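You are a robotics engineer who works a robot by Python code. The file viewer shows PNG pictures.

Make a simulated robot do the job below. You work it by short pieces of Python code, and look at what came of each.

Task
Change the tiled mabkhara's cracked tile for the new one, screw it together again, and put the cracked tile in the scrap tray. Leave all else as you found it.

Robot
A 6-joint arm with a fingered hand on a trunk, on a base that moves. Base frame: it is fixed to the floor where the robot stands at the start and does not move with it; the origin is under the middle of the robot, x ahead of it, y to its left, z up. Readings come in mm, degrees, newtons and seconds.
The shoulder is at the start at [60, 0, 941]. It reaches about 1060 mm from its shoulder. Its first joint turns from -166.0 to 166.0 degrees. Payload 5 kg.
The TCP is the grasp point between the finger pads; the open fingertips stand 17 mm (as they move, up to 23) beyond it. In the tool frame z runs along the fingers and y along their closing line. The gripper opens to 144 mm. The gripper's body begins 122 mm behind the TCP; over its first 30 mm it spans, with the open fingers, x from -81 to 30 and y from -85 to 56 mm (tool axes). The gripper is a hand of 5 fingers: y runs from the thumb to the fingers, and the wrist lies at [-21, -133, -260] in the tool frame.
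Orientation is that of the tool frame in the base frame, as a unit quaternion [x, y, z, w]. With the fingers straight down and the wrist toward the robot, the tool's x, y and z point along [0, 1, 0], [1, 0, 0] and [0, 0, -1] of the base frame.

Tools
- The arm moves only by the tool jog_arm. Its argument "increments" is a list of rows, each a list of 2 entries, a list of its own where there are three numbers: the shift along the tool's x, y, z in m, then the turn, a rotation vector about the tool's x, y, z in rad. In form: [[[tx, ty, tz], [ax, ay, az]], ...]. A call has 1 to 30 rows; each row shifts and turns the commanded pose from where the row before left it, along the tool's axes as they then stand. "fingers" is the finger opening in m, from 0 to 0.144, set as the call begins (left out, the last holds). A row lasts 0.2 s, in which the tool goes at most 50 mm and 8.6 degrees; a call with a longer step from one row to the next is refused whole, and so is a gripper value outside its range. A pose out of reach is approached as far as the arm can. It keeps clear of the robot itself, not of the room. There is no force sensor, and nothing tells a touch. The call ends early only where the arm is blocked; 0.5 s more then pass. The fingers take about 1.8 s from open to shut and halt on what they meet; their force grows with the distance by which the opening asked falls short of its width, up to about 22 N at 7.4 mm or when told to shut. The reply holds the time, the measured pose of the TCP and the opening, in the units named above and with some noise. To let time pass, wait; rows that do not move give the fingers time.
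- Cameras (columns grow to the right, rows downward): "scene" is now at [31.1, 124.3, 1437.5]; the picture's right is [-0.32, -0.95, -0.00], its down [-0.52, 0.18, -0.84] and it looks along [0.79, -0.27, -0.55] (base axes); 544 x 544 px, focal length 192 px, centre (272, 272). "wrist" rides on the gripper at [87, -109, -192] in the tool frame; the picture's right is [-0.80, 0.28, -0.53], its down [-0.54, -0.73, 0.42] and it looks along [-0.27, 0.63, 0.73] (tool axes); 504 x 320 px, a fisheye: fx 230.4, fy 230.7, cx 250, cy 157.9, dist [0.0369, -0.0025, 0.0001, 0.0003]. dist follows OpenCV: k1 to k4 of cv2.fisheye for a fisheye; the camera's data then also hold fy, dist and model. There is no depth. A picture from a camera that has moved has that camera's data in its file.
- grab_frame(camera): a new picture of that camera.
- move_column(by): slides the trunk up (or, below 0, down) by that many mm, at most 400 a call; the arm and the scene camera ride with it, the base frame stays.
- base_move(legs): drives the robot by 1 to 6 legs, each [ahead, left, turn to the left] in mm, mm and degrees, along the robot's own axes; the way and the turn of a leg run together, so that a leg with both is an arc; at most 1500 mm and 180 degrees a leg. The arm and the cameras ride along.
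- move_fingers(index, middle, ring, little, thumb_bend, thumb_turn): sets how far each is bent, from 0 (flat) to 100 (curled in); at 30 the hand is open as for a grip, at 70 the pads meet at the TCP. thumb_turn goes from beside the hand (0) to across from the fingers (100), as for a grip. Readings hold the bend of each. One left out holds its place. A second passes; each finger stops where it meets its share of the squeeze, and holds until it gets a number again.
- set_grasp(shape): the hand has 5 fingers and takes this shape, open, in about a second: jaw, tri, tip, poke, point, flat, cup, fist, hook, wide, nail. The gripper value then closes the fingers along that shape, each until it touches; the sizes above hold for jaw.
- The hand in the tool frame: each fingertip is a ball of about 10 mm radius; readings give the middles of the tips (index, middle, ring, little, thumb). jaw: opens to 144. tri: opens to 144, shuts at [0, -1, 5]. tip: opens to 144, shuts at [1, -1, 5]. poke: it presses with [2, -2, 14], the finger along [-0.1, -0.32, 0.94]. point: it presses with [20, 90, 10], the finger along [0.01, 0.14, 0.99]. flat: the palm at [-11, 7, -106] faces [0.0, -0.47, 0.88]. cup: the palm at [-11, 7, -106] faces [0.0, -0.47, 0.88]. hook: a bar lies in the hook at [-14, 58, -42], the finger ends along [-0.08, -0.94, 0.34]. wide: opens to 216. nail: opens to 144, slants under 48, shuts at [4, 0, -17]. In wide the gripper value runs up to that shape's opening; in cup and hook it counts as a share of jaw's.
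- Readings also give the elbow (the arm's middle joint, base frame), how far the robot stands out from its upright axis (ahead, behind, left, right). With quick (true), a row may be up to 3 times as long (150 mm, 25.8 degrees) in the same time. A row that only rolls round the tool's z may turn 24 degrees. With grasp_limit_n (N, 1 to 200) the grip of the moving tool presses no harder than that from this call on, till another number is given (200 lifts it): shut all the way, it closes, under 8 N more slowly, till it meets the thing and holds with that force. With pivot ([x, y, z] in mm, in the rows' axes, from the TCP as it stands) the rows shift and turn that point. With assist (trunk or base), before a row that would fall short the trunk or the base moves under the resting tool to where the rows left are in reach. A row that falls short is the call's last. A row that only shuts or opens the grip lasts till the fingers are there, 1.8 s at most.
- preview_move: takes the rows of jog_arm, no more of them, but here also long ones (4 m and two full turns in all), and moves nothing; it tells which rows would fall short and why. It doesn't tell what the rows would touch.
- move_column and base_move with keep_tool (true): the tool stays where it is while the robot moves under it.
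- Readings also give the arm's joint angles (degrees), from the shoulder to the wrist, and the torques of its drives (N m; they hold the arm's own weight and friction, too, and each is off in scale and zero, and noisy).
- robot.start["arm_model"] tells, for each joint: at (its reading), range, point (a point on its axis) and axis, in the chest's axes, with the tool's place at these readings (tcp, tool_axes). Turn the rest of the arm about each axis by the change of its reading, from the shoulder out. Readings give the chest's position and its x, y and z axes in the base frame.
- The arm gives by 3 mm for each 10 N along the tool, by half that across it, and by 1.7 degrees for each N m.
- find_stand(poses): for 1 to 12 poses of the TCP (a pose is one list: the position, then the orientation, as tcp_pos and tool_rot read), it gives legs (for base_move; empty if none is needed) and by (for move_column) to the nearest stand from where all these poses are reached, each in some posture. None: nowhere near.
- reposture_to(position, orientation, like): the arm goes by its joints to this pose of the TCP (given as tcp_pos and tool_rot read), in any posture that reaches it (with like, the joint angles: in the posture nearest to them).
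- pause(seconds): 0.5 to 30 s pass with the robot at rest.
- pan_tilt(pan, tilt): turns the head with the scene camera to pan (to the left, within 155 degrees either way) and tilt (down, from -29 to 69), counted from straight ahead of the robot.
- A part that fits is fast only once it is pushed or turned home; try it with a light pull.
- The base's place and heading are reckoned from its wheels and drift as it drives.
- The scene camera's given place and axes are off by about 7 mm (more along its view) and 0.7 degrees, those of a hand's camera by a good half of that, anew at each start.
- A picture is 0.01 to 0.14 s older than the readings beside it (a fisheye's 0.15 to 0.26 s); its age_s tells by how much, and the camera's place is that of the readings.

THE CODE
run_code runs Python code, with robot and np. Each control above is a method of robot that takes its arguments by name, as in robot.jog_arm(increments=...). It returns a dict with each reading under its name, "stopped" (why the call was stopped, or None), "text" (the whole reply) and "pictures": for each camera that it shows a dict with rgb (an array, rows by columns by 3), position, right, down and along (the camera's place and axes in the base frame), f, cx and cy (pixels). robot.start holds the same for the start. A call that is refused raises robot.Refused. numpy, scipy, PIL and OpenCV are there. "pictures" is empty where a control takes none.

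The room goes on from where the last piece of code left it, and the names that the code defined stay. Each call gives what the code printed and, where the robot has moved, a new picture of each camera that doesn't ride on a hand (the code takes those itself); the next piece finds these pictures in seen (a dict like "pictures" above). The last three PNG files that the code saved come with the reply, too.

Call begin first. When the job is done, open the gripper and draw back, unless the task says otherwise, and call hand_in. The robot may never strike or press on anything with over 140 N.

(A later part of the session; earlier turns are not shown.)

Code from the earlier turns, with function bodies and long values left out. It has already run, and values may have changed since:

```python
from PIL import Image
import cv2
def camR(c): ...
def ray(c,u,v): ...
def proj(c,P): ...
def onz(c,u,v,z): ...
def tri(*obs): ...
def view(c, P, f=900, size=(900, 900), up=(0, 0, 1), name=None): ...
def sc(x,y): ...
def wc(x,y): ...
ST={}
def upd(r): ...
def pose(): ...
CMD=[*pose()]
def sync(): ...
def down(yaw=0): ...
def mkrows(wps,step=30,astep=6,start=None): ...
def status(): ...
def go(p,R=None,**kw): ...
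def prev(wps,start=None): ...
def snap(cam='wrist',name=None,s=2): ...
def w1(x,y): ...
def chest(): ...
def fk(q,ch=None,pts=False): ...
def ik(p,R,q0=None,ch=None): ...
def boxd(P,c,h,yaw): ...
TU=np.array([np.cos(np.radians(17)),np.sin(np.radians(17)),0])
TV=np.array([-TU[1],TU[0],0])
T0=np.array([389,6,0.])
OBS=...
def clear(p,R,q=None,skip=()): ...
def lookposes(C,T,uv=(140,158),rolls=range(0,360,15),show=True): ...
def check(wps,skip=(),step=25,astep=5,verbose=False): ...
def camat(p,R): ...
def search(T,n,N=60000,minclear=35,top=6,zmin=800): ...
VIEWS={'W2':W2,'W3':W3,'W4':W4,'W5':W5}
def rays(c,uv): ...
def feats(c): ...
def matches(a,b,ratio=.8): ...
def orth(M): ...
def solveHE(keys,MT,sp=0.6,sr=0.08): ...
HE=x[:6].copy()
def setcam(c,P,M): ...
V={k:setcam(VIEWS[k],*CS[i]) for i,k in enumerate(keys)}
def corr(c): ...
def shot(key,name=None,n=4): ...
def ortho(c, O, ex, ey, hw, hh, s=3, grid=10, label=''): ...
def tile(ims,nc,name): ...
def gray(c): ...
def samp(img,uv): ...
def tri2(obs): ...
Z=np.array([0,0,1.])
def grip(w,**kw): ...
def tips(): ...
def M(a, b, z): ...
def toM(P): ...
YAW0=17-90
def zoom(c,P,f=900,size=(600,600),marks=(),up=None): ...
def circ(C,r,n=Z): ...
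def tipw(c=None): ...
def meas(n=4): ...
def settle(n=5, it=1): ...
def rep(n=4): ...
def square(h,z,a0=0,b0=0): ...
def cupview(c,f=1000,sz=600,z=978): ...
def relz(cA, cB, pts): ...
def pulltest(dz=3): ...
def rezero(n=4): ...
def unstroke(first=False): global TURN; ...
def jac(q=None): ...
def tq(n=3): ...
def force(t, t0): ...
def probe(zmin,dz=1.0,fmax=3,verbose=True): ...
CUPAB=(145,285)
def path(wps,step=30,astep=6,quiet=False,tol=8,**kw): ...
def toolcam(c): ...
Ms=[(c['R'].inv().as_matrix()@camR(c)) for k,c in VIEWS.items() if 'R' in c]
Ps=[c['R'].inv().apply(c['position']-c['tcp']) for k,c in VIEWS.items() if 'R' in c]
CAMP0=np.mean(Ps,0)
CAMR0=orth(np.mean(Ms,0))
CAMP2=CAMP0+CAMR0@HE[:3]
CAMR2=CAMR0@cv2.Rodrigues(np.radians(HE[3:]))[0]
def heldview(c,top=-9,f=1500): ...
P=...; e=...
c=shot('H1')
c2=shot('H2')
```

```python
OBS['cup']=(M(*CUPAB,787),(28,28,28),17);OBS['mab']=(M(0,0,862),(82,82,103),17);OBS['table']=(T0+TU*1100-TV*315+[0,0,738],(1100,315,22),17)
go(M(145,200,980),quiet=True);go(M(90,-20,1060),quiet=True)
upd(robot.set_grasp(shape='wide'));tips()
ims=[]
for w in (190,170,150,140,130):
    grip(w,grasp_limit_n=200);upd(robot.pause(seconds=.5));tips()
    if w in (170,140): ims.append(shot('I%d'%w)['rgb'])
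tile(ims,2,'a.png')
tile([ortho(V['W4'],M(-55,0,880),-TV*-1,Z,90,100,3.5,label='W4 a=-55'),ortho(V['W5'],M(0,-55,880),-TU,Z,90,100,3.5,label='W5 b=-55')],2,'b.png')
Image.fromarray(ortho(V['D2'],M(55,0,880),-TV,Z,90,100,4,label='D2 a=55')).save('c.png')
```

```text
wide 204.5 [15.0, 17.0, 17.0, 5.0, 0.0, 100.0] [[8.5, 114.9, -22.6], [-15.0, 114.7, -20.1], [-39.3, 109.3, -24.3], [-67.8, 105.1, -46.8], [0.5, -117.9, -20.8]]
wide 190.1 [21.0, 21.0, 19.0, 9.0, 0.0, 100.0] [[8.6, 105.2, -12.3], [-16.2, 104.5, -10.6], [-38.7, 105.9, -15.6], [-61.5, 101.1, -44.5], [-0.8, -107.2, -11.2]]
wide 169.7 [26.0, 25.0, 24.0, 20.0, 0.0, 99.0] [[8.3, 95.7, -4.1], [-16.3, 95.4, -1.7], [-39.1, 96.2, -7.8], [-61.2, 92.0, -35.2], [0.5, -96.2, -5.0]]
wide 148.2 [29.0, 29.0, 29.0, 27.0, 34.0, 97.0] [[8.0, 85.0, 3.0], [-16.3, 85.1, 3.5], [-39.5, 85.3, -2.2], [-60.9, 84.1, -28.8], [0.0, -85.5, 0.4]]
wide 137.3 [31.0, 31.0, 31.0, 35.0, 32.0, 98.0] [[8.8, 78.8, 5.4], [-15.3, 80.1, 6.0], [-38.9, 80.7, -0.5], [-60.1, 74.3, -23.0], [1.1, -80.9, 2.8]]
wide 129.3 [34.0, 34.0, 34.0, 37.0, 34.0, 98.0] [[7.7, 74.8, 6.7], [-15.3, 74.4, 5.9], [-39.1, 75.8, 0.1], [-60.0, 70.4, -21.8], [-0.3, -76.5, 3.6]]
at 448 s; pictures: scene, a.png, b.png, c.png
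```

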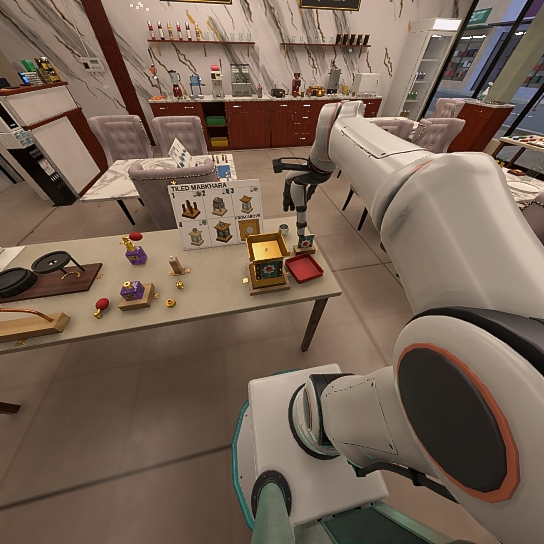

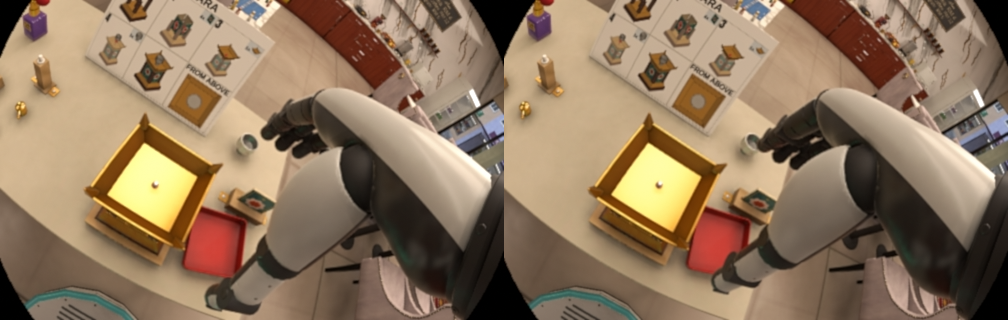

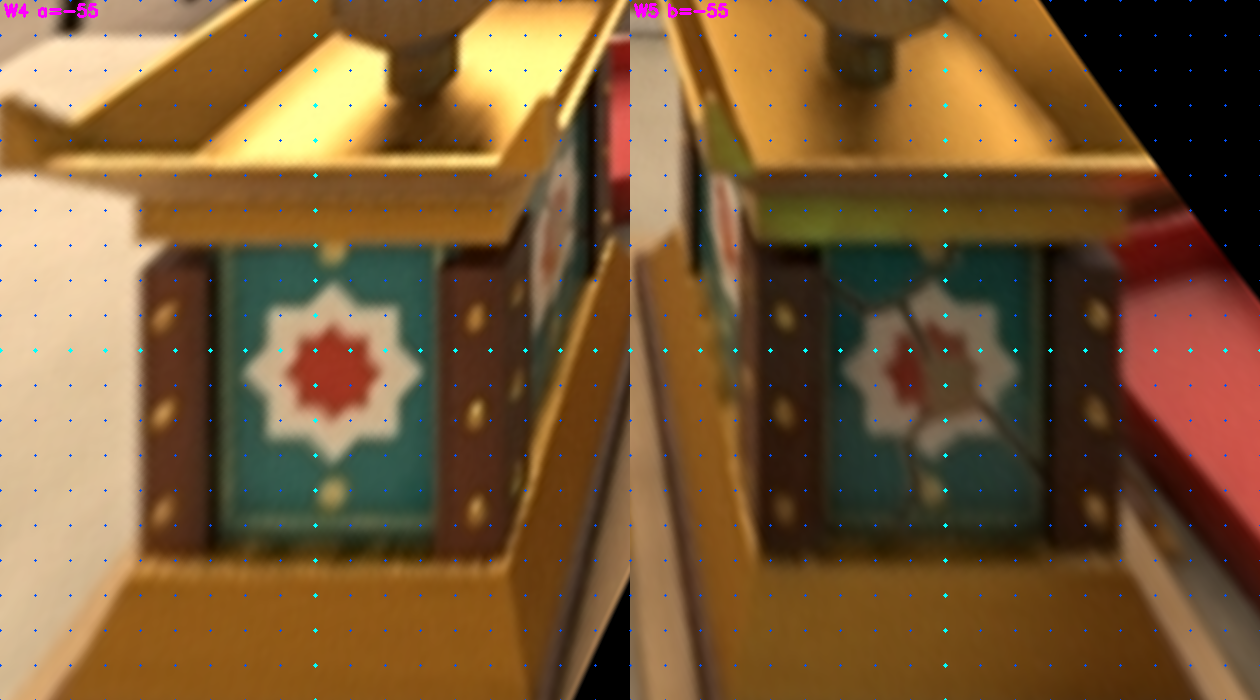

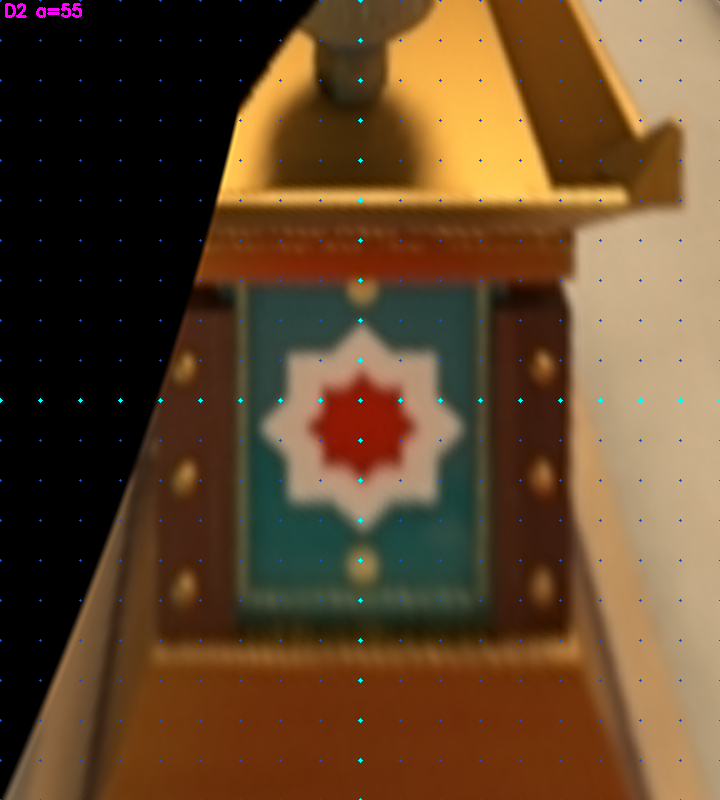

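```python
grip(176)
go(M(-5,0,1010),down(YAW0),quiet=True);go(M(-5,0,965),step=10,quiet=True);rep(1)
def crownview(c,a0=0,b0=0,dz=0,f=800,sz=800,extra=()):
    return zoom(c,M(a0,b0,930+dz),f,(sz,sz),[square(72.5,944+dz,a0,b0),square(51,922+dz,a0,b0),M(a0,b0,922+dz),*extra])
c0=shot('J0')
go(M(-5,0,940),step=6,quiet=True);rep(1);tips()
c=shot('J1')
tile([crownview(c0),crownview(c,extra=list(tipw()))],2,'a.png')
```

```text
M [ -4.76  -1.95 965.7 ] err(a,b,z) [ 0.24 -1.95  0.7 ] rot [ 0.28 -0.31  0.02] w 175.9 tips [[8.3, 98.1, -5.9], [-16.4, 98.0, -5.1], [0.1, -99.0, -6.7]] tq [-1.41, -17.19, 1.88, -18.38, -0.06, -2.19, 0.08]
M [ -4.29  -0.42 941.  ] err(a,b,z) [ 0.71 -0.42  1.  ] rot [ 0.28 -0.31  0.02] w 175.9 tips [[8.3, 98.1, -5.9], [-16.4, 98.0, -5.1], [0.1, -99.0, -6.7]] tq [-1.45, -17.11, 1.91, -18.31, -0.04, -2.19, 0.06]
wide 175.9 [25.0, 24.0, 23.0, 16.0, 0.0, 100.0] [[8.3, 98.1, -5.9], [-16.4, 98.0, -5.1], [-39.0, 98.5, -10.4], [-60.6, 94.7, -37.8], [0.1, -99.0, -6.7]]
at 456 s; pictures: scene, a.png
```

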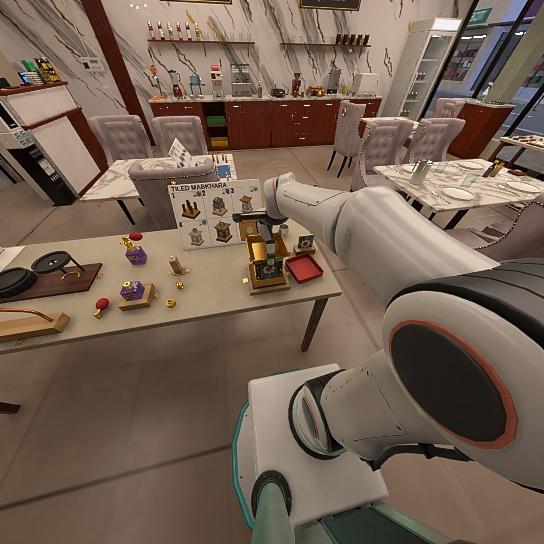

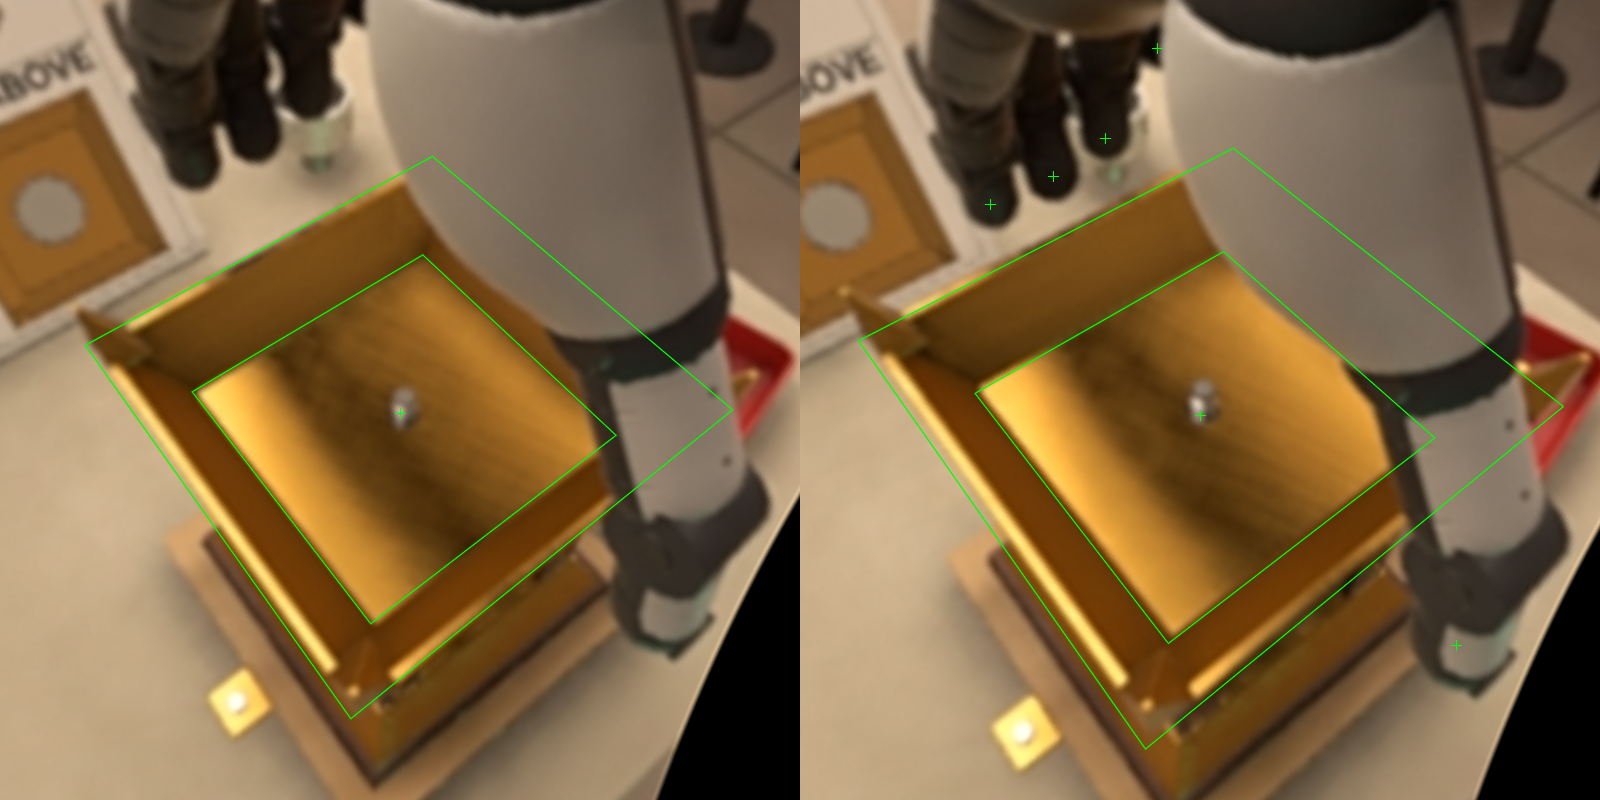

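```python
grip(152);t0=tq();cA=shot('J2')
grip(125,grasp_limit_n=14);upd(robot.pause(seconds=1));tips();print(force(tq(),t0))
cB=shot('J3');CROWN_IN=(CMD[0].copy(),CMD[1])
pts=[M(0,0,926),M(-51,51,922),M(-51,-51,922),M(-72,72,958),M(-98,0,762)]
for dz in (1.5,1.5,2):
    go(CMD[0]+Z*dz,quiet=True);c=shot('J4');print(round(CMD[0][2],1),toM(ST['tcp_pos']),force(tq(),t0),relz(cB,c,pts))
tile([crownview(cB),crownview(c,dz=5)],2,'a.png')
```

```text
wide 137.7 [30.0, 33.0, 32.0, 37.0, 21.0, 97.0] [[7.6, 81.8, 3.7], [-15.1, 77.2, 6.7], [-38.5, 79.5, 1.1], [-59.6, 71.1, -21.8], [0.3, -81.9, 3.3]]
[-0.72 -0.47  4.89]
941.5 [ -5.15   1.2  942.1 ] [-0.57 -1.23  4.31] [ 0.25  0.08  0.55 -0.14 -0.27]
943.0 [ -4.72   0.23 945.3 ] [-0.99 -1.06  4.05] [1.36 0.19 2.48 0.41 0.11]
945.0 [ -4.68   0.01 947.5 ] [-0.37 -1.06  3.63] [4.21 1.71 4.9  1.35 2.61]
at 472 s; pictures: scene, a.png
```

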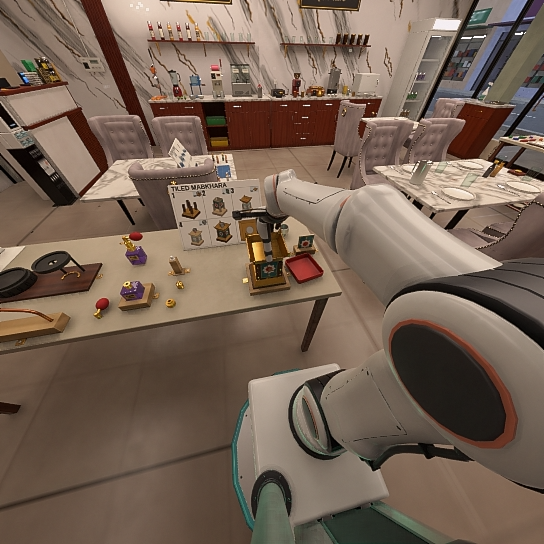

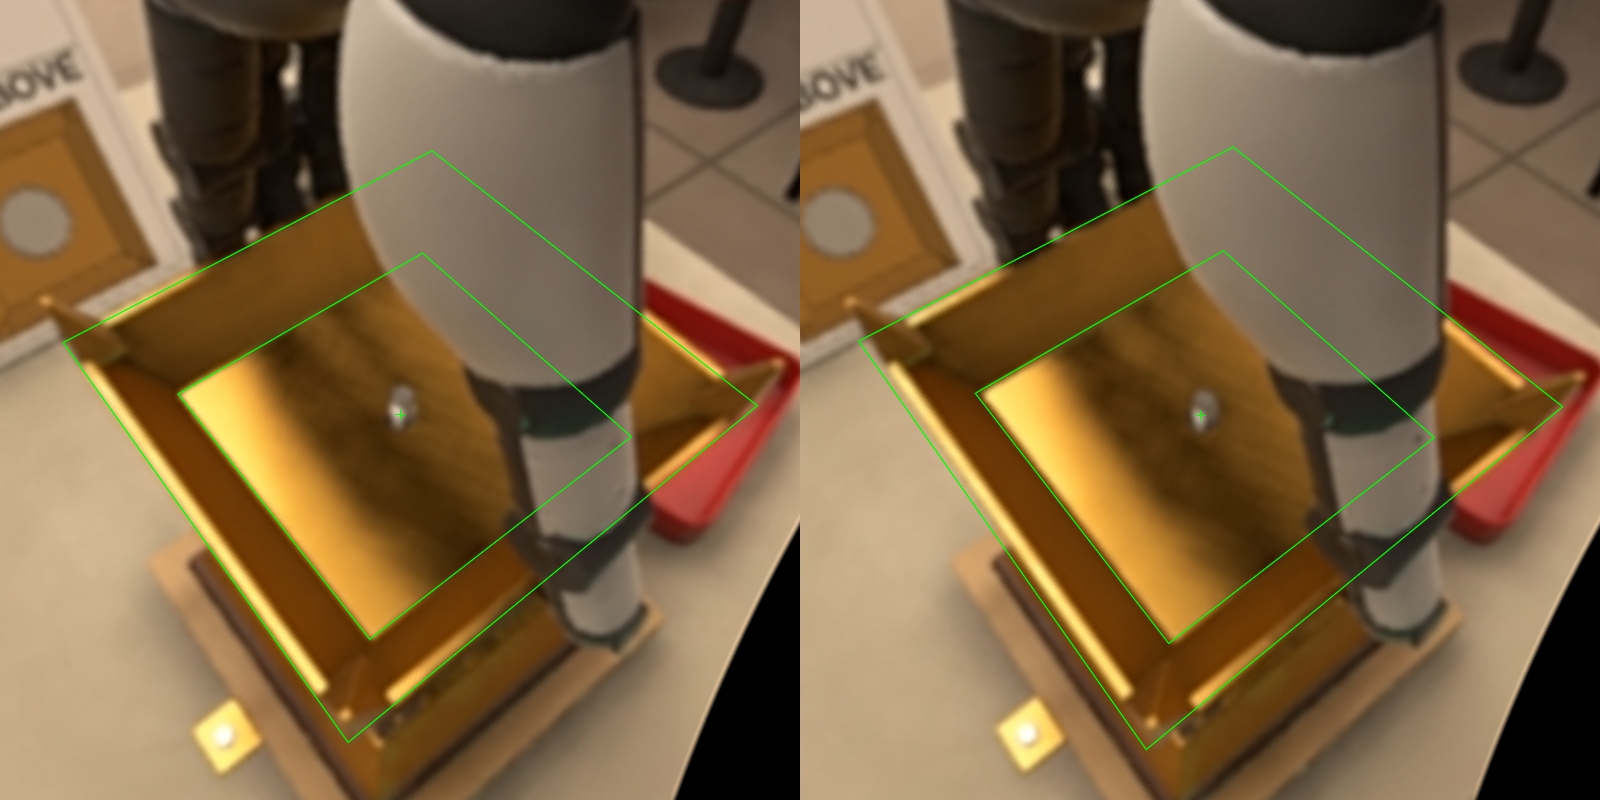

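```python
tips();print(np.array([toM(x) for x in tipw()]))
S5=snap('scene')
Image.fromarray(zoom(S5,M(0,0,930),2500,(900,900))).save('a.png')
tile([zoom(toolcam(V[k]),[0,70,0],1500,(700,700),up=(0,0,-1)) for k in ['J2','J3','J4']]+[zoom(toolcam(V[k]),[0,-75,-10],1100,(700,700),up=(0,0,-1)) for k in ['J2','J3','J4']],3,'b.png')
```

```text
wide 137.5 [30.0, 33.0, 32.0, 37.0, 20.0, 97.0] [[8.2, 81.1, 5.0], [-15.1, 75.3, 5.7], [-38.8, 78.3, -0.5], [-59.6, 71.1, -21.8], [0.1, -82.8, 2.8]]
[[-13.01  81.06 942.56]
 [ 10.3   75.31 941.72]
 [ 34.03  78.37 947.77]
 [ 54.98  71.25 968.95]
 [ -4.51 -82.82 944.89]]
at 472 s; pictures: a.png
```

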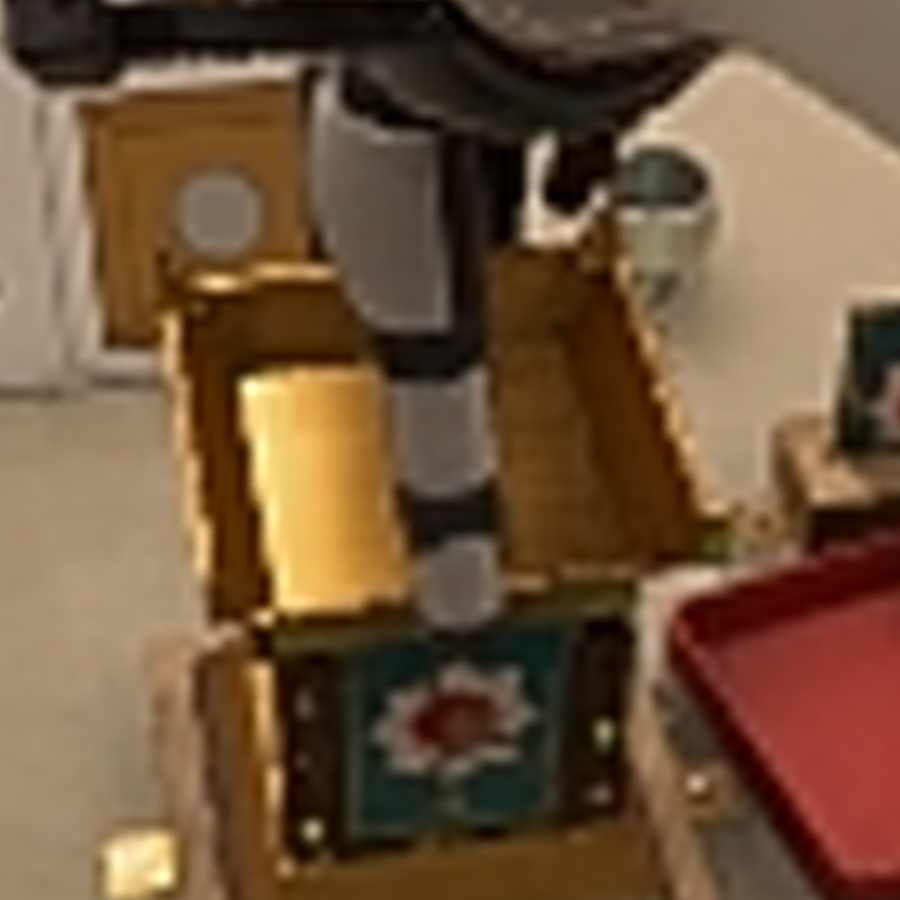

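```python
tile([zoom(toolcam(V[k]),[0,70,0],1000,(500,500),up=(0,0,-1)) for k in ['J2','J3','J4']]+[zoom(toolcam(V[k]),[0,-75,-10],800,(500,500),up=(0,0,-1)) for k in ['J2','J3','J4']],3,'b.png')
go(CMD[0]-Z*4,step=2,quiet=True);grip(176);print(force(tq(),t0))
c=shot('J5')
go(M(-5,0,1040),step=15,quiet=True)
wp=[(M(-130,-150,1130),down(YAW0)),(M(-130,-200,1200),down(YAW0+80))]
check(wp);prev(wp)
Image.fromarray(crownview(c)).save('a.png')
```

```text
[ 0.   -0.02  0.06]
worst (69, 'mab', array([ 720.,  -20., 1050.])) max dq 7.5 end q [  -9.  -16.    0.   87.   -4.  116. -104.]
every row is in reach
fingertips at the last pose, as now bent (base frame): [[867.0, 208.0, 1207.0], [870.0, 183.0, 1206.0], [873.0, 160.0, 1211.0], [873.0, 138.0, 1239.0], [673.0, 174.0, 1208.0]]
at 478 s; pictures: scene, b.png, a.png
```

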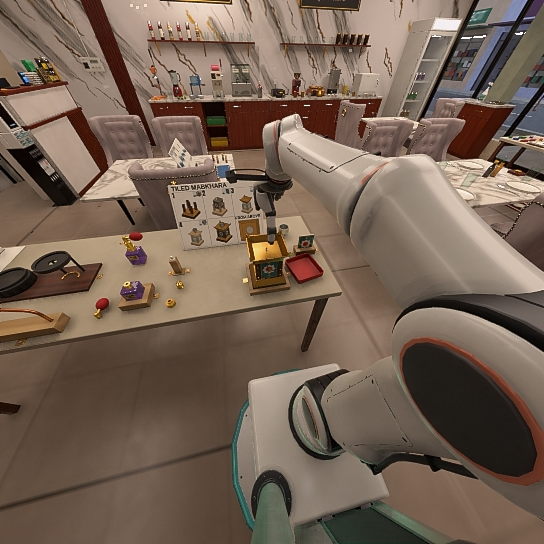

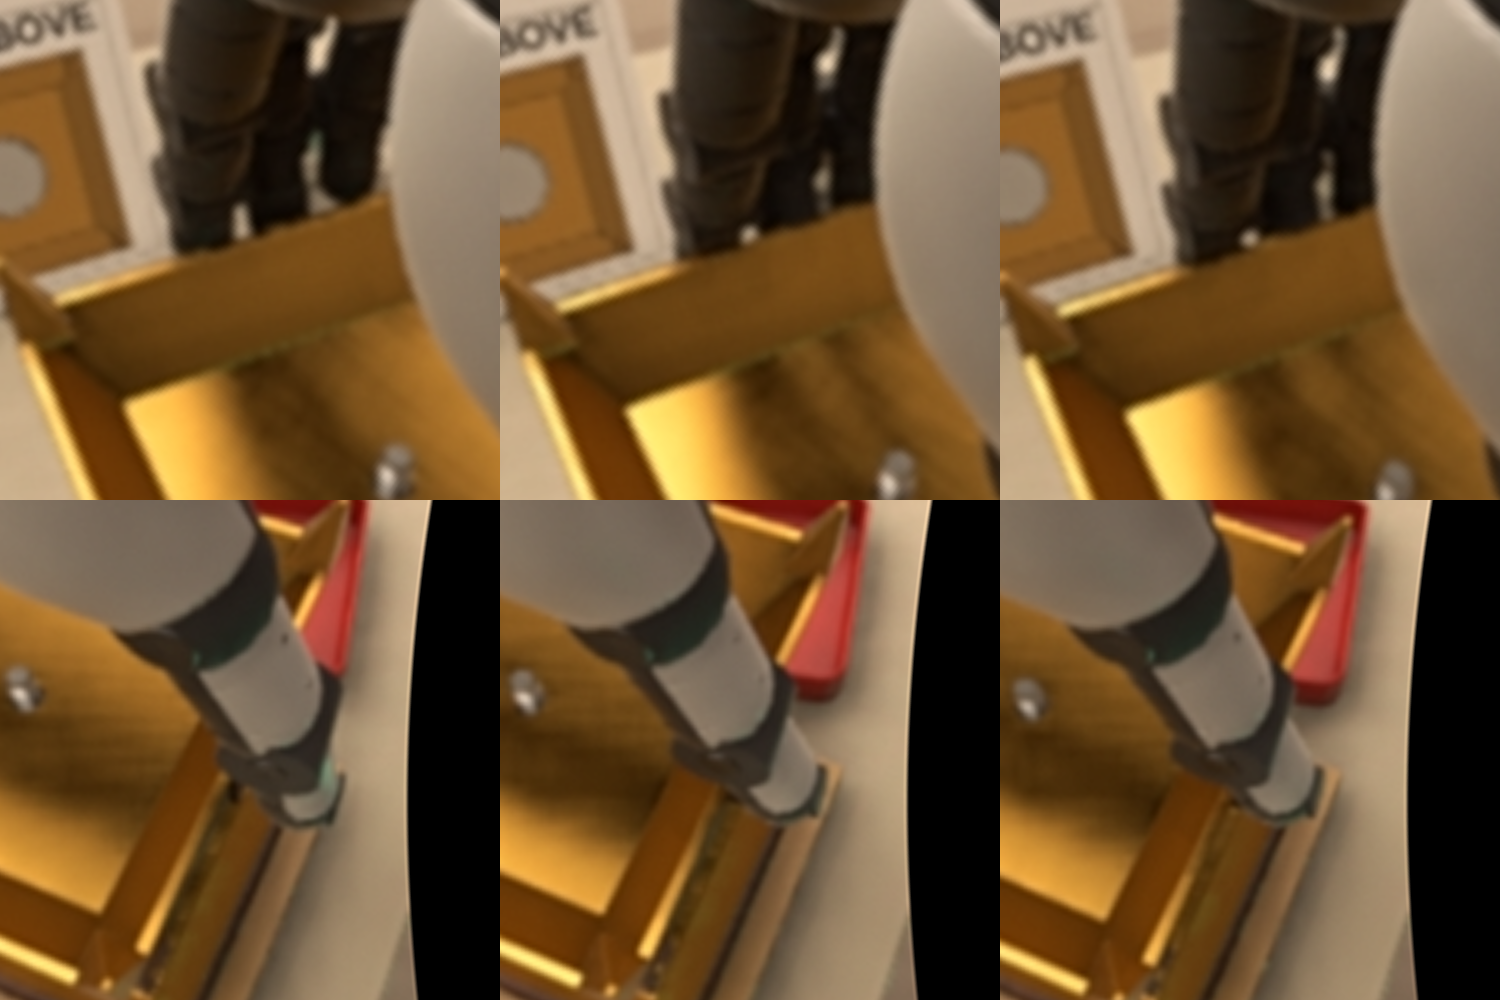

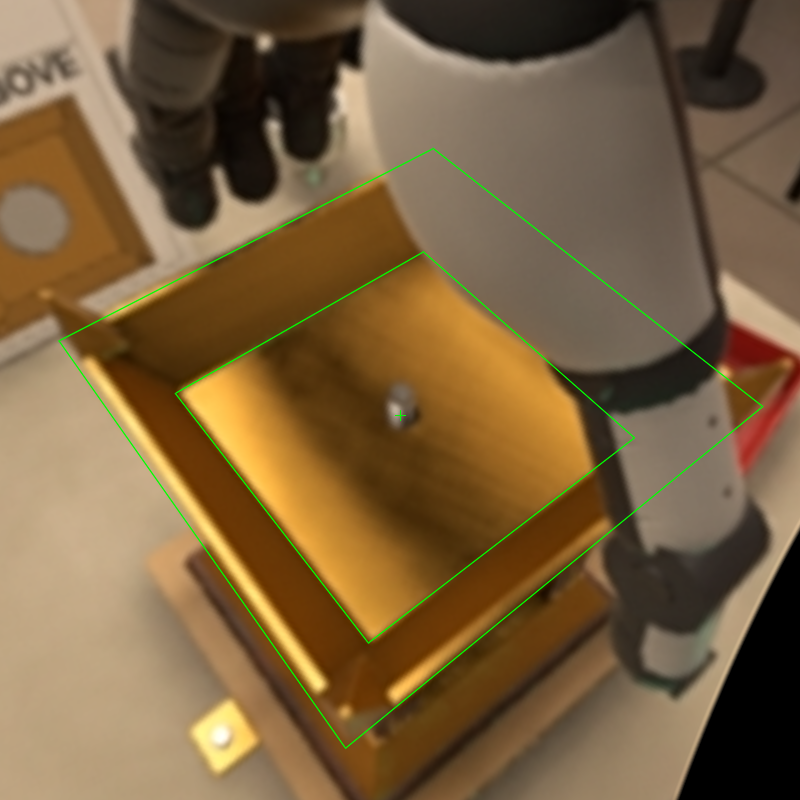

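```python
path(wp)
ims=[]
def sideview(label=''):
    s=snap('scene');p,R=pose()
    c=setcam(s,R.inv().apply(s['position']-p),R.inv().as_matrix()@camR(s))
    return ortho(c,[0,0,-45],[0,-1,0],[0,0,-1],125,85,2.4,grid=20,label=label)
for w in (200,176,160,144,125):
    grip(w);upd(robot.pause(seconds=.5));tips();ims.append(sideview('wide %d'%w))
upd(robot.set_grasp(shape='hook'));tips();ims.append(sideview('hook'))
tile(ims,2,'a.png')
```

```text
t 482.9 tcp [ 770.5  187.9 1202. ] err [-2.16  0.39  2.  ] rot err [ 0.09 -0.08  0.38] w 176.3 J [-8.6, -15.5, 0.0, 86.7, -3.9, 117.1, -104.3] stop None
wide 199.6 [18.0, 19.0, 16.0, 4.0, 0.0, 100.0] [[8.8, 109.1, -16.4], [-16.1, 109.5, -14.7], [-39.4, 111.5, -20.9], [-63.4, 105.2, -47.7], [-1.1, -110.5, -18.3]]
wide 175.7 [24.0, 24.0, 23.0, 18.0, 0.0, 100.0] [[9.0, 98.2, -6.0], [-16.0, 98.1, -5.0], [-39.5, 99.3, -10.1], [-61.5, 92.1, -35.8], [-0.3, -98.6, -7.0]]
wide 159.7 [28.0, 27.0, 27.0, 27.0, 15.0, 98.0] [[8.5, 89.6, 0.4], [-14.8, 89.9, 1.5], [-38.7, 91.2, -3.0], [-59.7, 83.2, -28.7], [-0.2, -90.1, -1.2]]
wide 140.0 [30.0, 30.0, 30.0, 31.0, 23.0, 98.0] [[8.0, 82.3, 3.7], [-15.9, 82.0, 4.7], [-38.2, 83.2, 1.4], [-61.0, 78.0, -25.9], [-0.5, -82.7, 2.3]]
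wide 122.5 [35.0, 35.0, 35.0, 36.0, 37.0, 98.0] [[7.9, 73.1, 6.8], [-16.1, 73.9, 5.3], [-39.7, 72.6, 0.6], [-60.6, 72.0, -21.9], [0.0, -72.9, 3.6]]
hook 40.0 [55.0, 48.0, 54.0, 63.0, 32.0, 15.0] [[10.8, 51.3, -21.1], [-14.2, 57.2, -11.2], [-39.8, 47.9, -20.1], [-67.4, 34.4, -40.8], [70.4, 70.5, -59.6]]
at 494 s; pictures: scene, a.png
```

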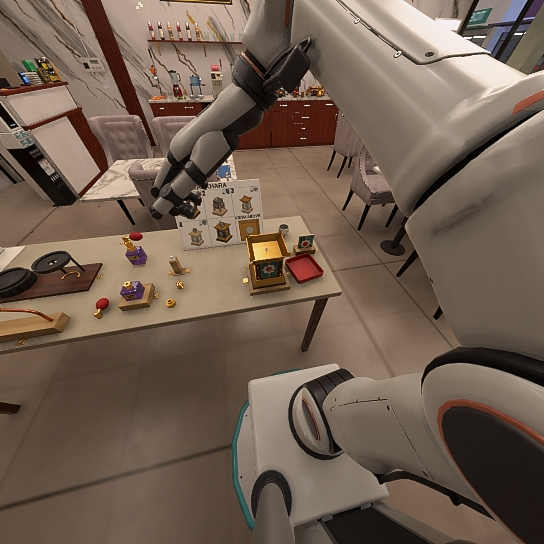

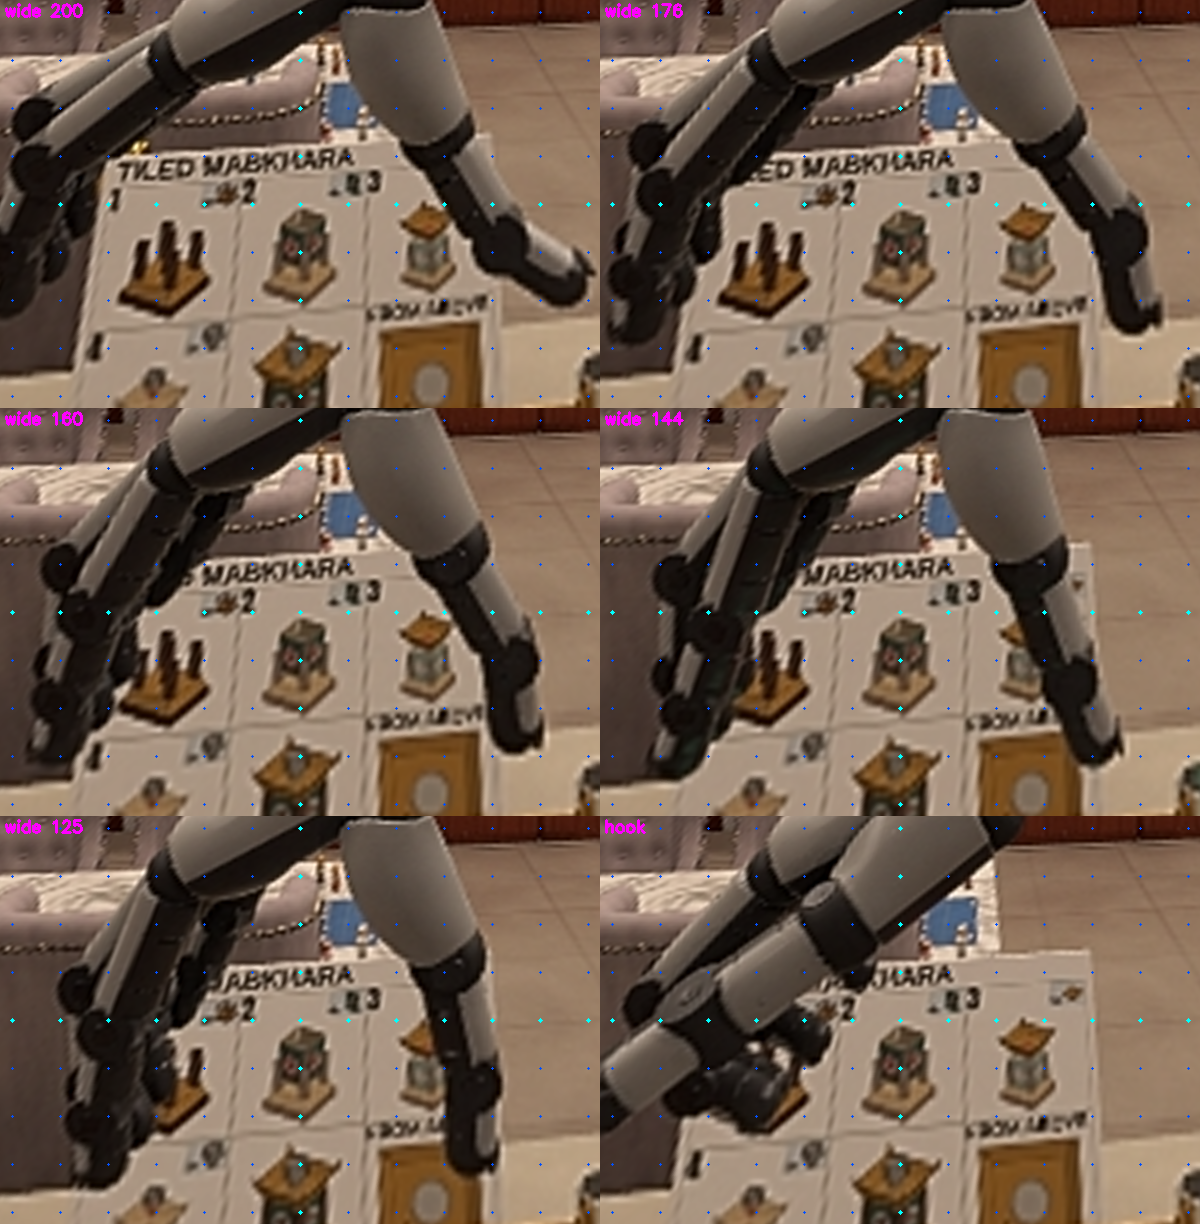

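```python
ims=[]
def sideview(label='',hw=70,hh=55,s=4.2):
    cs=[snap('scene') for _ in range(3)];sv=dict(cs[0]);sv['rgb']=np.mean([x['rgb'] for x in cs],0).astype(np.uint8);p,R=pose()
    c=setcam(sv,R.inv().apply(sv['position']-p),R.inv().as_matrix()@camR(sv))
    return ortho(c,[0,0,-30],[0,-1,0],[0,0,-1],hw,hh,s,grid=10,label=label)
wp=[(M(-130,-250,1290),down(YAW0+88))];prev(wp);path(wp)
upd(robot.set_grasp(shape='tri'))
for w in (54,24,4):
    grip(w);upd(robot.pause(seconds=.5));tips();ims.append(sideview('tri %d'%w))
upd(robot.set_grasp(shape='jaw'));grip(4);upd(robot.pause(seconds=.5));tips();ims.append(sideview('jaw 4'))
tile(ims,2,'a.png')
ims=[]
upd(robot.set_grasp(shape='hook'));upd(robot.pause(seconds=1));tips();ims.append(sideview('hook',125,85,2.4))
grip(144);upd(robot.pause(seconds=1));tips();ims.append(sideview('hook 144',125,85,2.4))
upd(robot.move_fingers(thumb_bend=15,thumb_turn=100));upd(robot.pause(seconds=1));tips();ims.append(sideview('hook+thumb15',125,85,2.4))
upd(robot.move_fingers(thumb_bend=0,thumb_turn=100));upd(robot.pause(seconds=1));tips();ims.append(sideview('hook+thumb0',125,85,2.4))
tile(ims,2,'b.png')
```

```text
every row is in reach
fingertips at the last pose, as now bent (base frame): [[802.0, 259.0, 1312.0], [815.0, 236.0, 1302.0], [813.0, 209.0, 1311.0], [806.0, 179.0, 1331.0], [805.0, 320.0, 1351.0]]
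t 495.6 tcp [ 755.6  234.4 1291.7] err [-2.45 -0.93  1.7 ] rot err [ 0.09 -0.07 -0.05] w 40.1 J [-9.3, -12.0, 0.0, 69.1, -16.6, 142.6, -117.5] stop None
tri 55.6 [55.0, 55.0, 95.0, 96.0, 54.0, 100.0] [[12.1, 37.0, 5.0], [-12.3, 37.3, 5.0], [-34.6, -10.0, -78.8], [-51.0, -12.2, -88.5], [-0.3, -37.4, 3.5]]
tri 22.6 [63.0, 63.0, 95.0, 96.0, 64.0, 100.0] [[11.7, 22.1, 6.1], [-11.8, 21.8, 5.3], [-34.6, -10.0, -78.8], [-51.0, -12.2, -88.5], [0.4, -23.1, 3.5]]
tri 5.1 [69.0, 69.0, 95.0, 96.0, 69.0, 100.0] [[10.9, 11.9, 5.6], [-12.1, 13.2, 5.2], [-34.6, -10.0, -78.8], [-51.0, -12.2, -88.5], [1.2, -12.6, 4.0]]
jaw 3.8 [69.0, 69.0, 69.0, 69.0, 70.0, 100.0] [[8.0, 11.8, 6.0], [-16.2, 12.1, 5.3], [-39.4, 13.1, 1.4], [-60.8, 15.2, -17.0], [0.8, -13.5, 4.6]]
hook 40.2 [59.0, 52.0, 57.0, 68.0, 76.0, 14.0] [[11.6, 47.1, -23.3], [-14.2, 52.2, -15.4], [-40.7, 44.7, -22.5], [-65.6, 29.7, -43.4], [70.3, 68.7, -59.3]]
hook 40.2 [59.0, 52.0, 57.0, 68.0, 76.0, 14.0] [[11.6, 47.1, -23.3], [-14.2, 52.2, -15.4], [-40.7, 44.7, -22.5], [-65.6, 29.7, -43.4], [70.3, 68.7, -59.3]]
fingers 125.3 [59.0, 52.0, 57.0, 68.0, 21.0, 26.0] [[11.6, 47.1, -23.3], [-14.2, 52.2, -15.4], [-40.7, 44.7, -22.5], [-65.6, 29.7, -43.4], [126.5, -29.2, -49.0]]
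fingers 157.3 [59.0, 52.0, 57.0, 67.0, 0.0, 56.0] [[11.6, 47.1, -23.3], [-14.2, 52.2, -15.4], [-40.7, 44.7, -22.5], [-65.6, 29.9, -42.9], [88.8, -106.7, -35.1]]
at 516 s; pictures: scene, a.png, b.png
```

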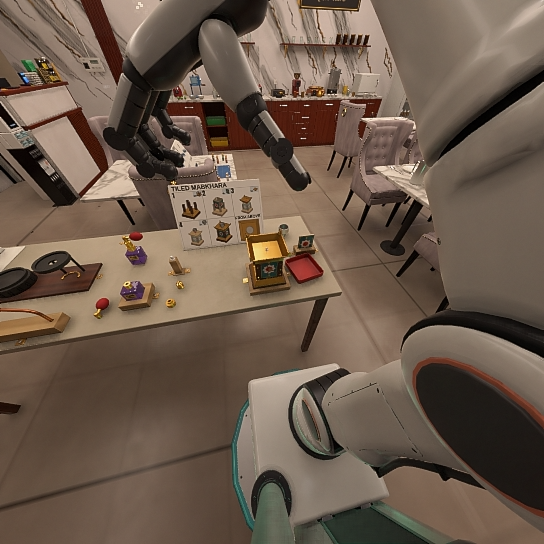

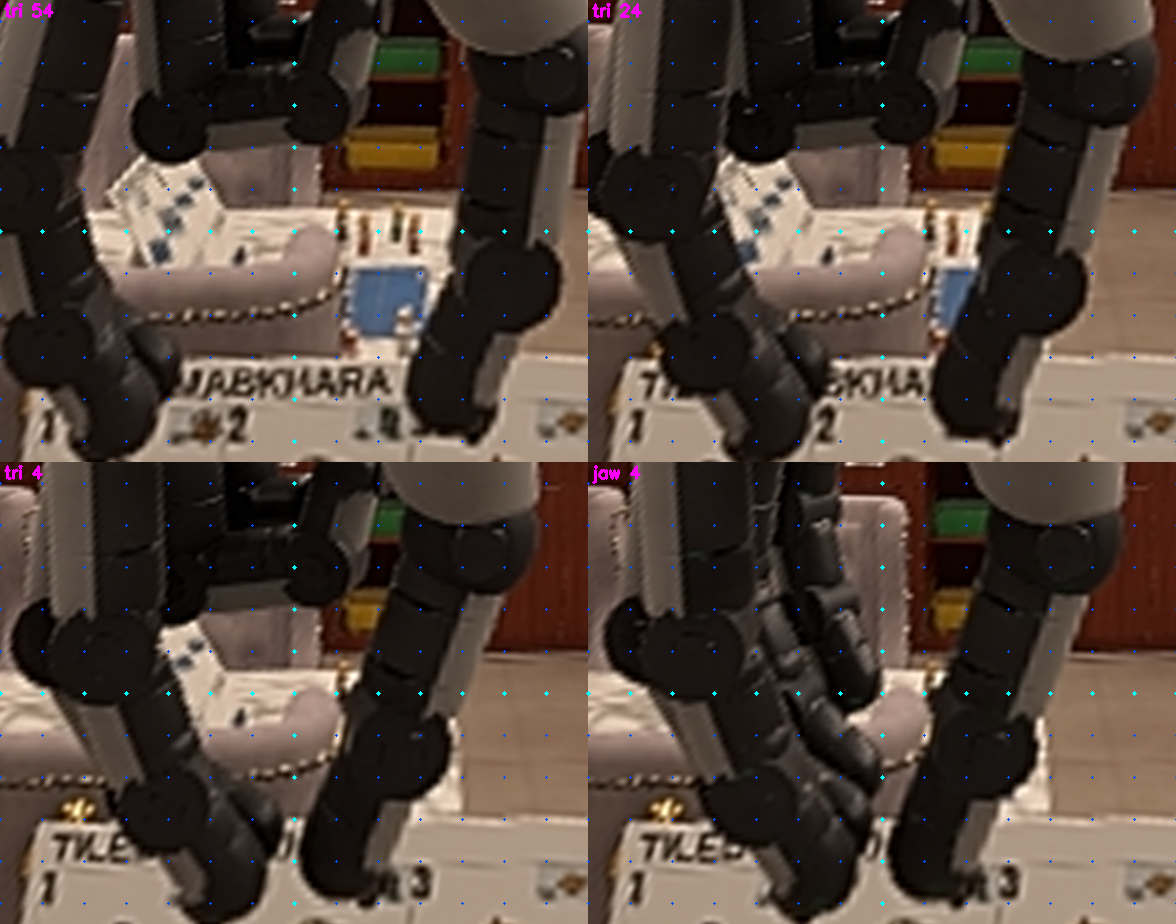

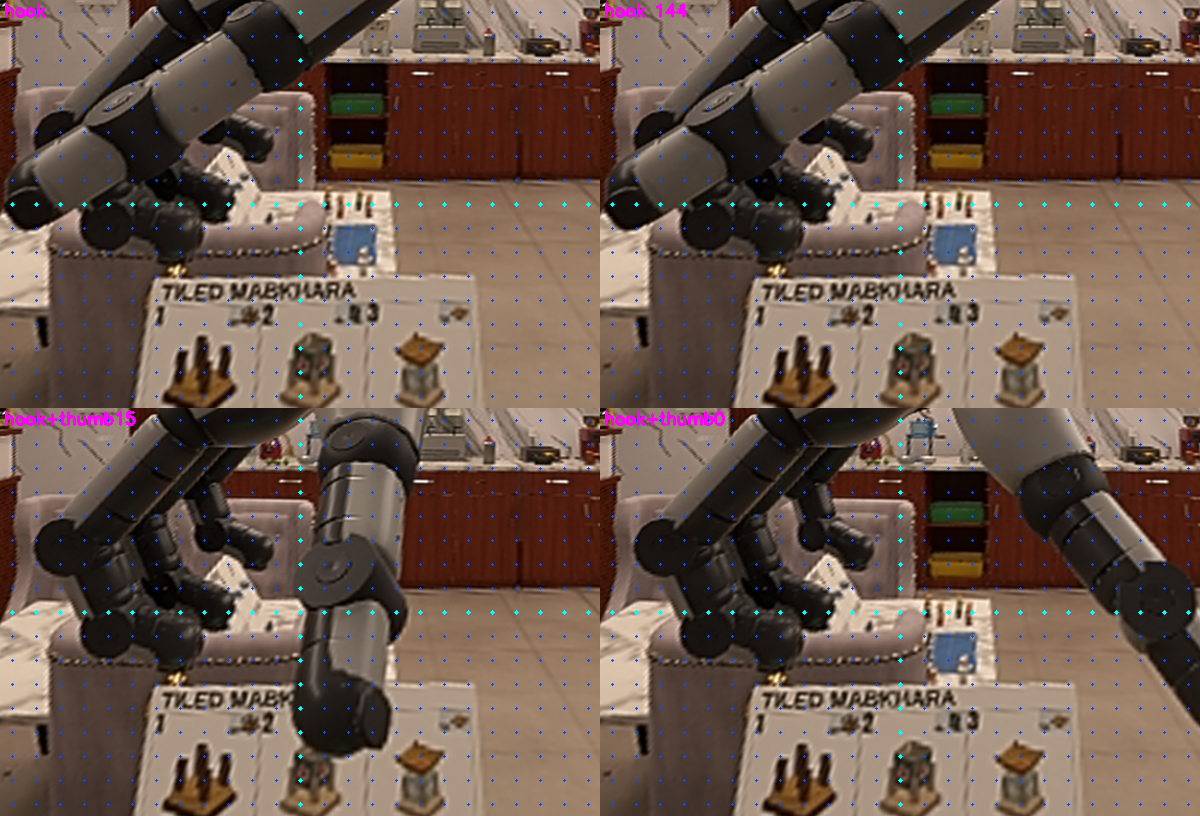

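```python
upd(robot.set_grasp(shape='wide'));upd(robot.pause(seconds=1.5));grip(176)
def strip(k): 
    c=toolcam(V[k]); return ortho(c,[-5,0,18],[-1,0,0],[0,1,0],95,95,3.2,grid=10,label=k)
tile([strip(k) for k in ['J2','J3','J4','J5']],2,'a.png')
a=strip('J3').astype(int);b=strip('J4').astype(int)
g=np.dstack([a.mean(2),b.mean(2),b.mean(2)]).astype(np.uint8)
Image.fromarray(g).resize((1000,1000)).save('b.png')
```

```text
at 520 s; pictures: scene, a.png, b.png
```

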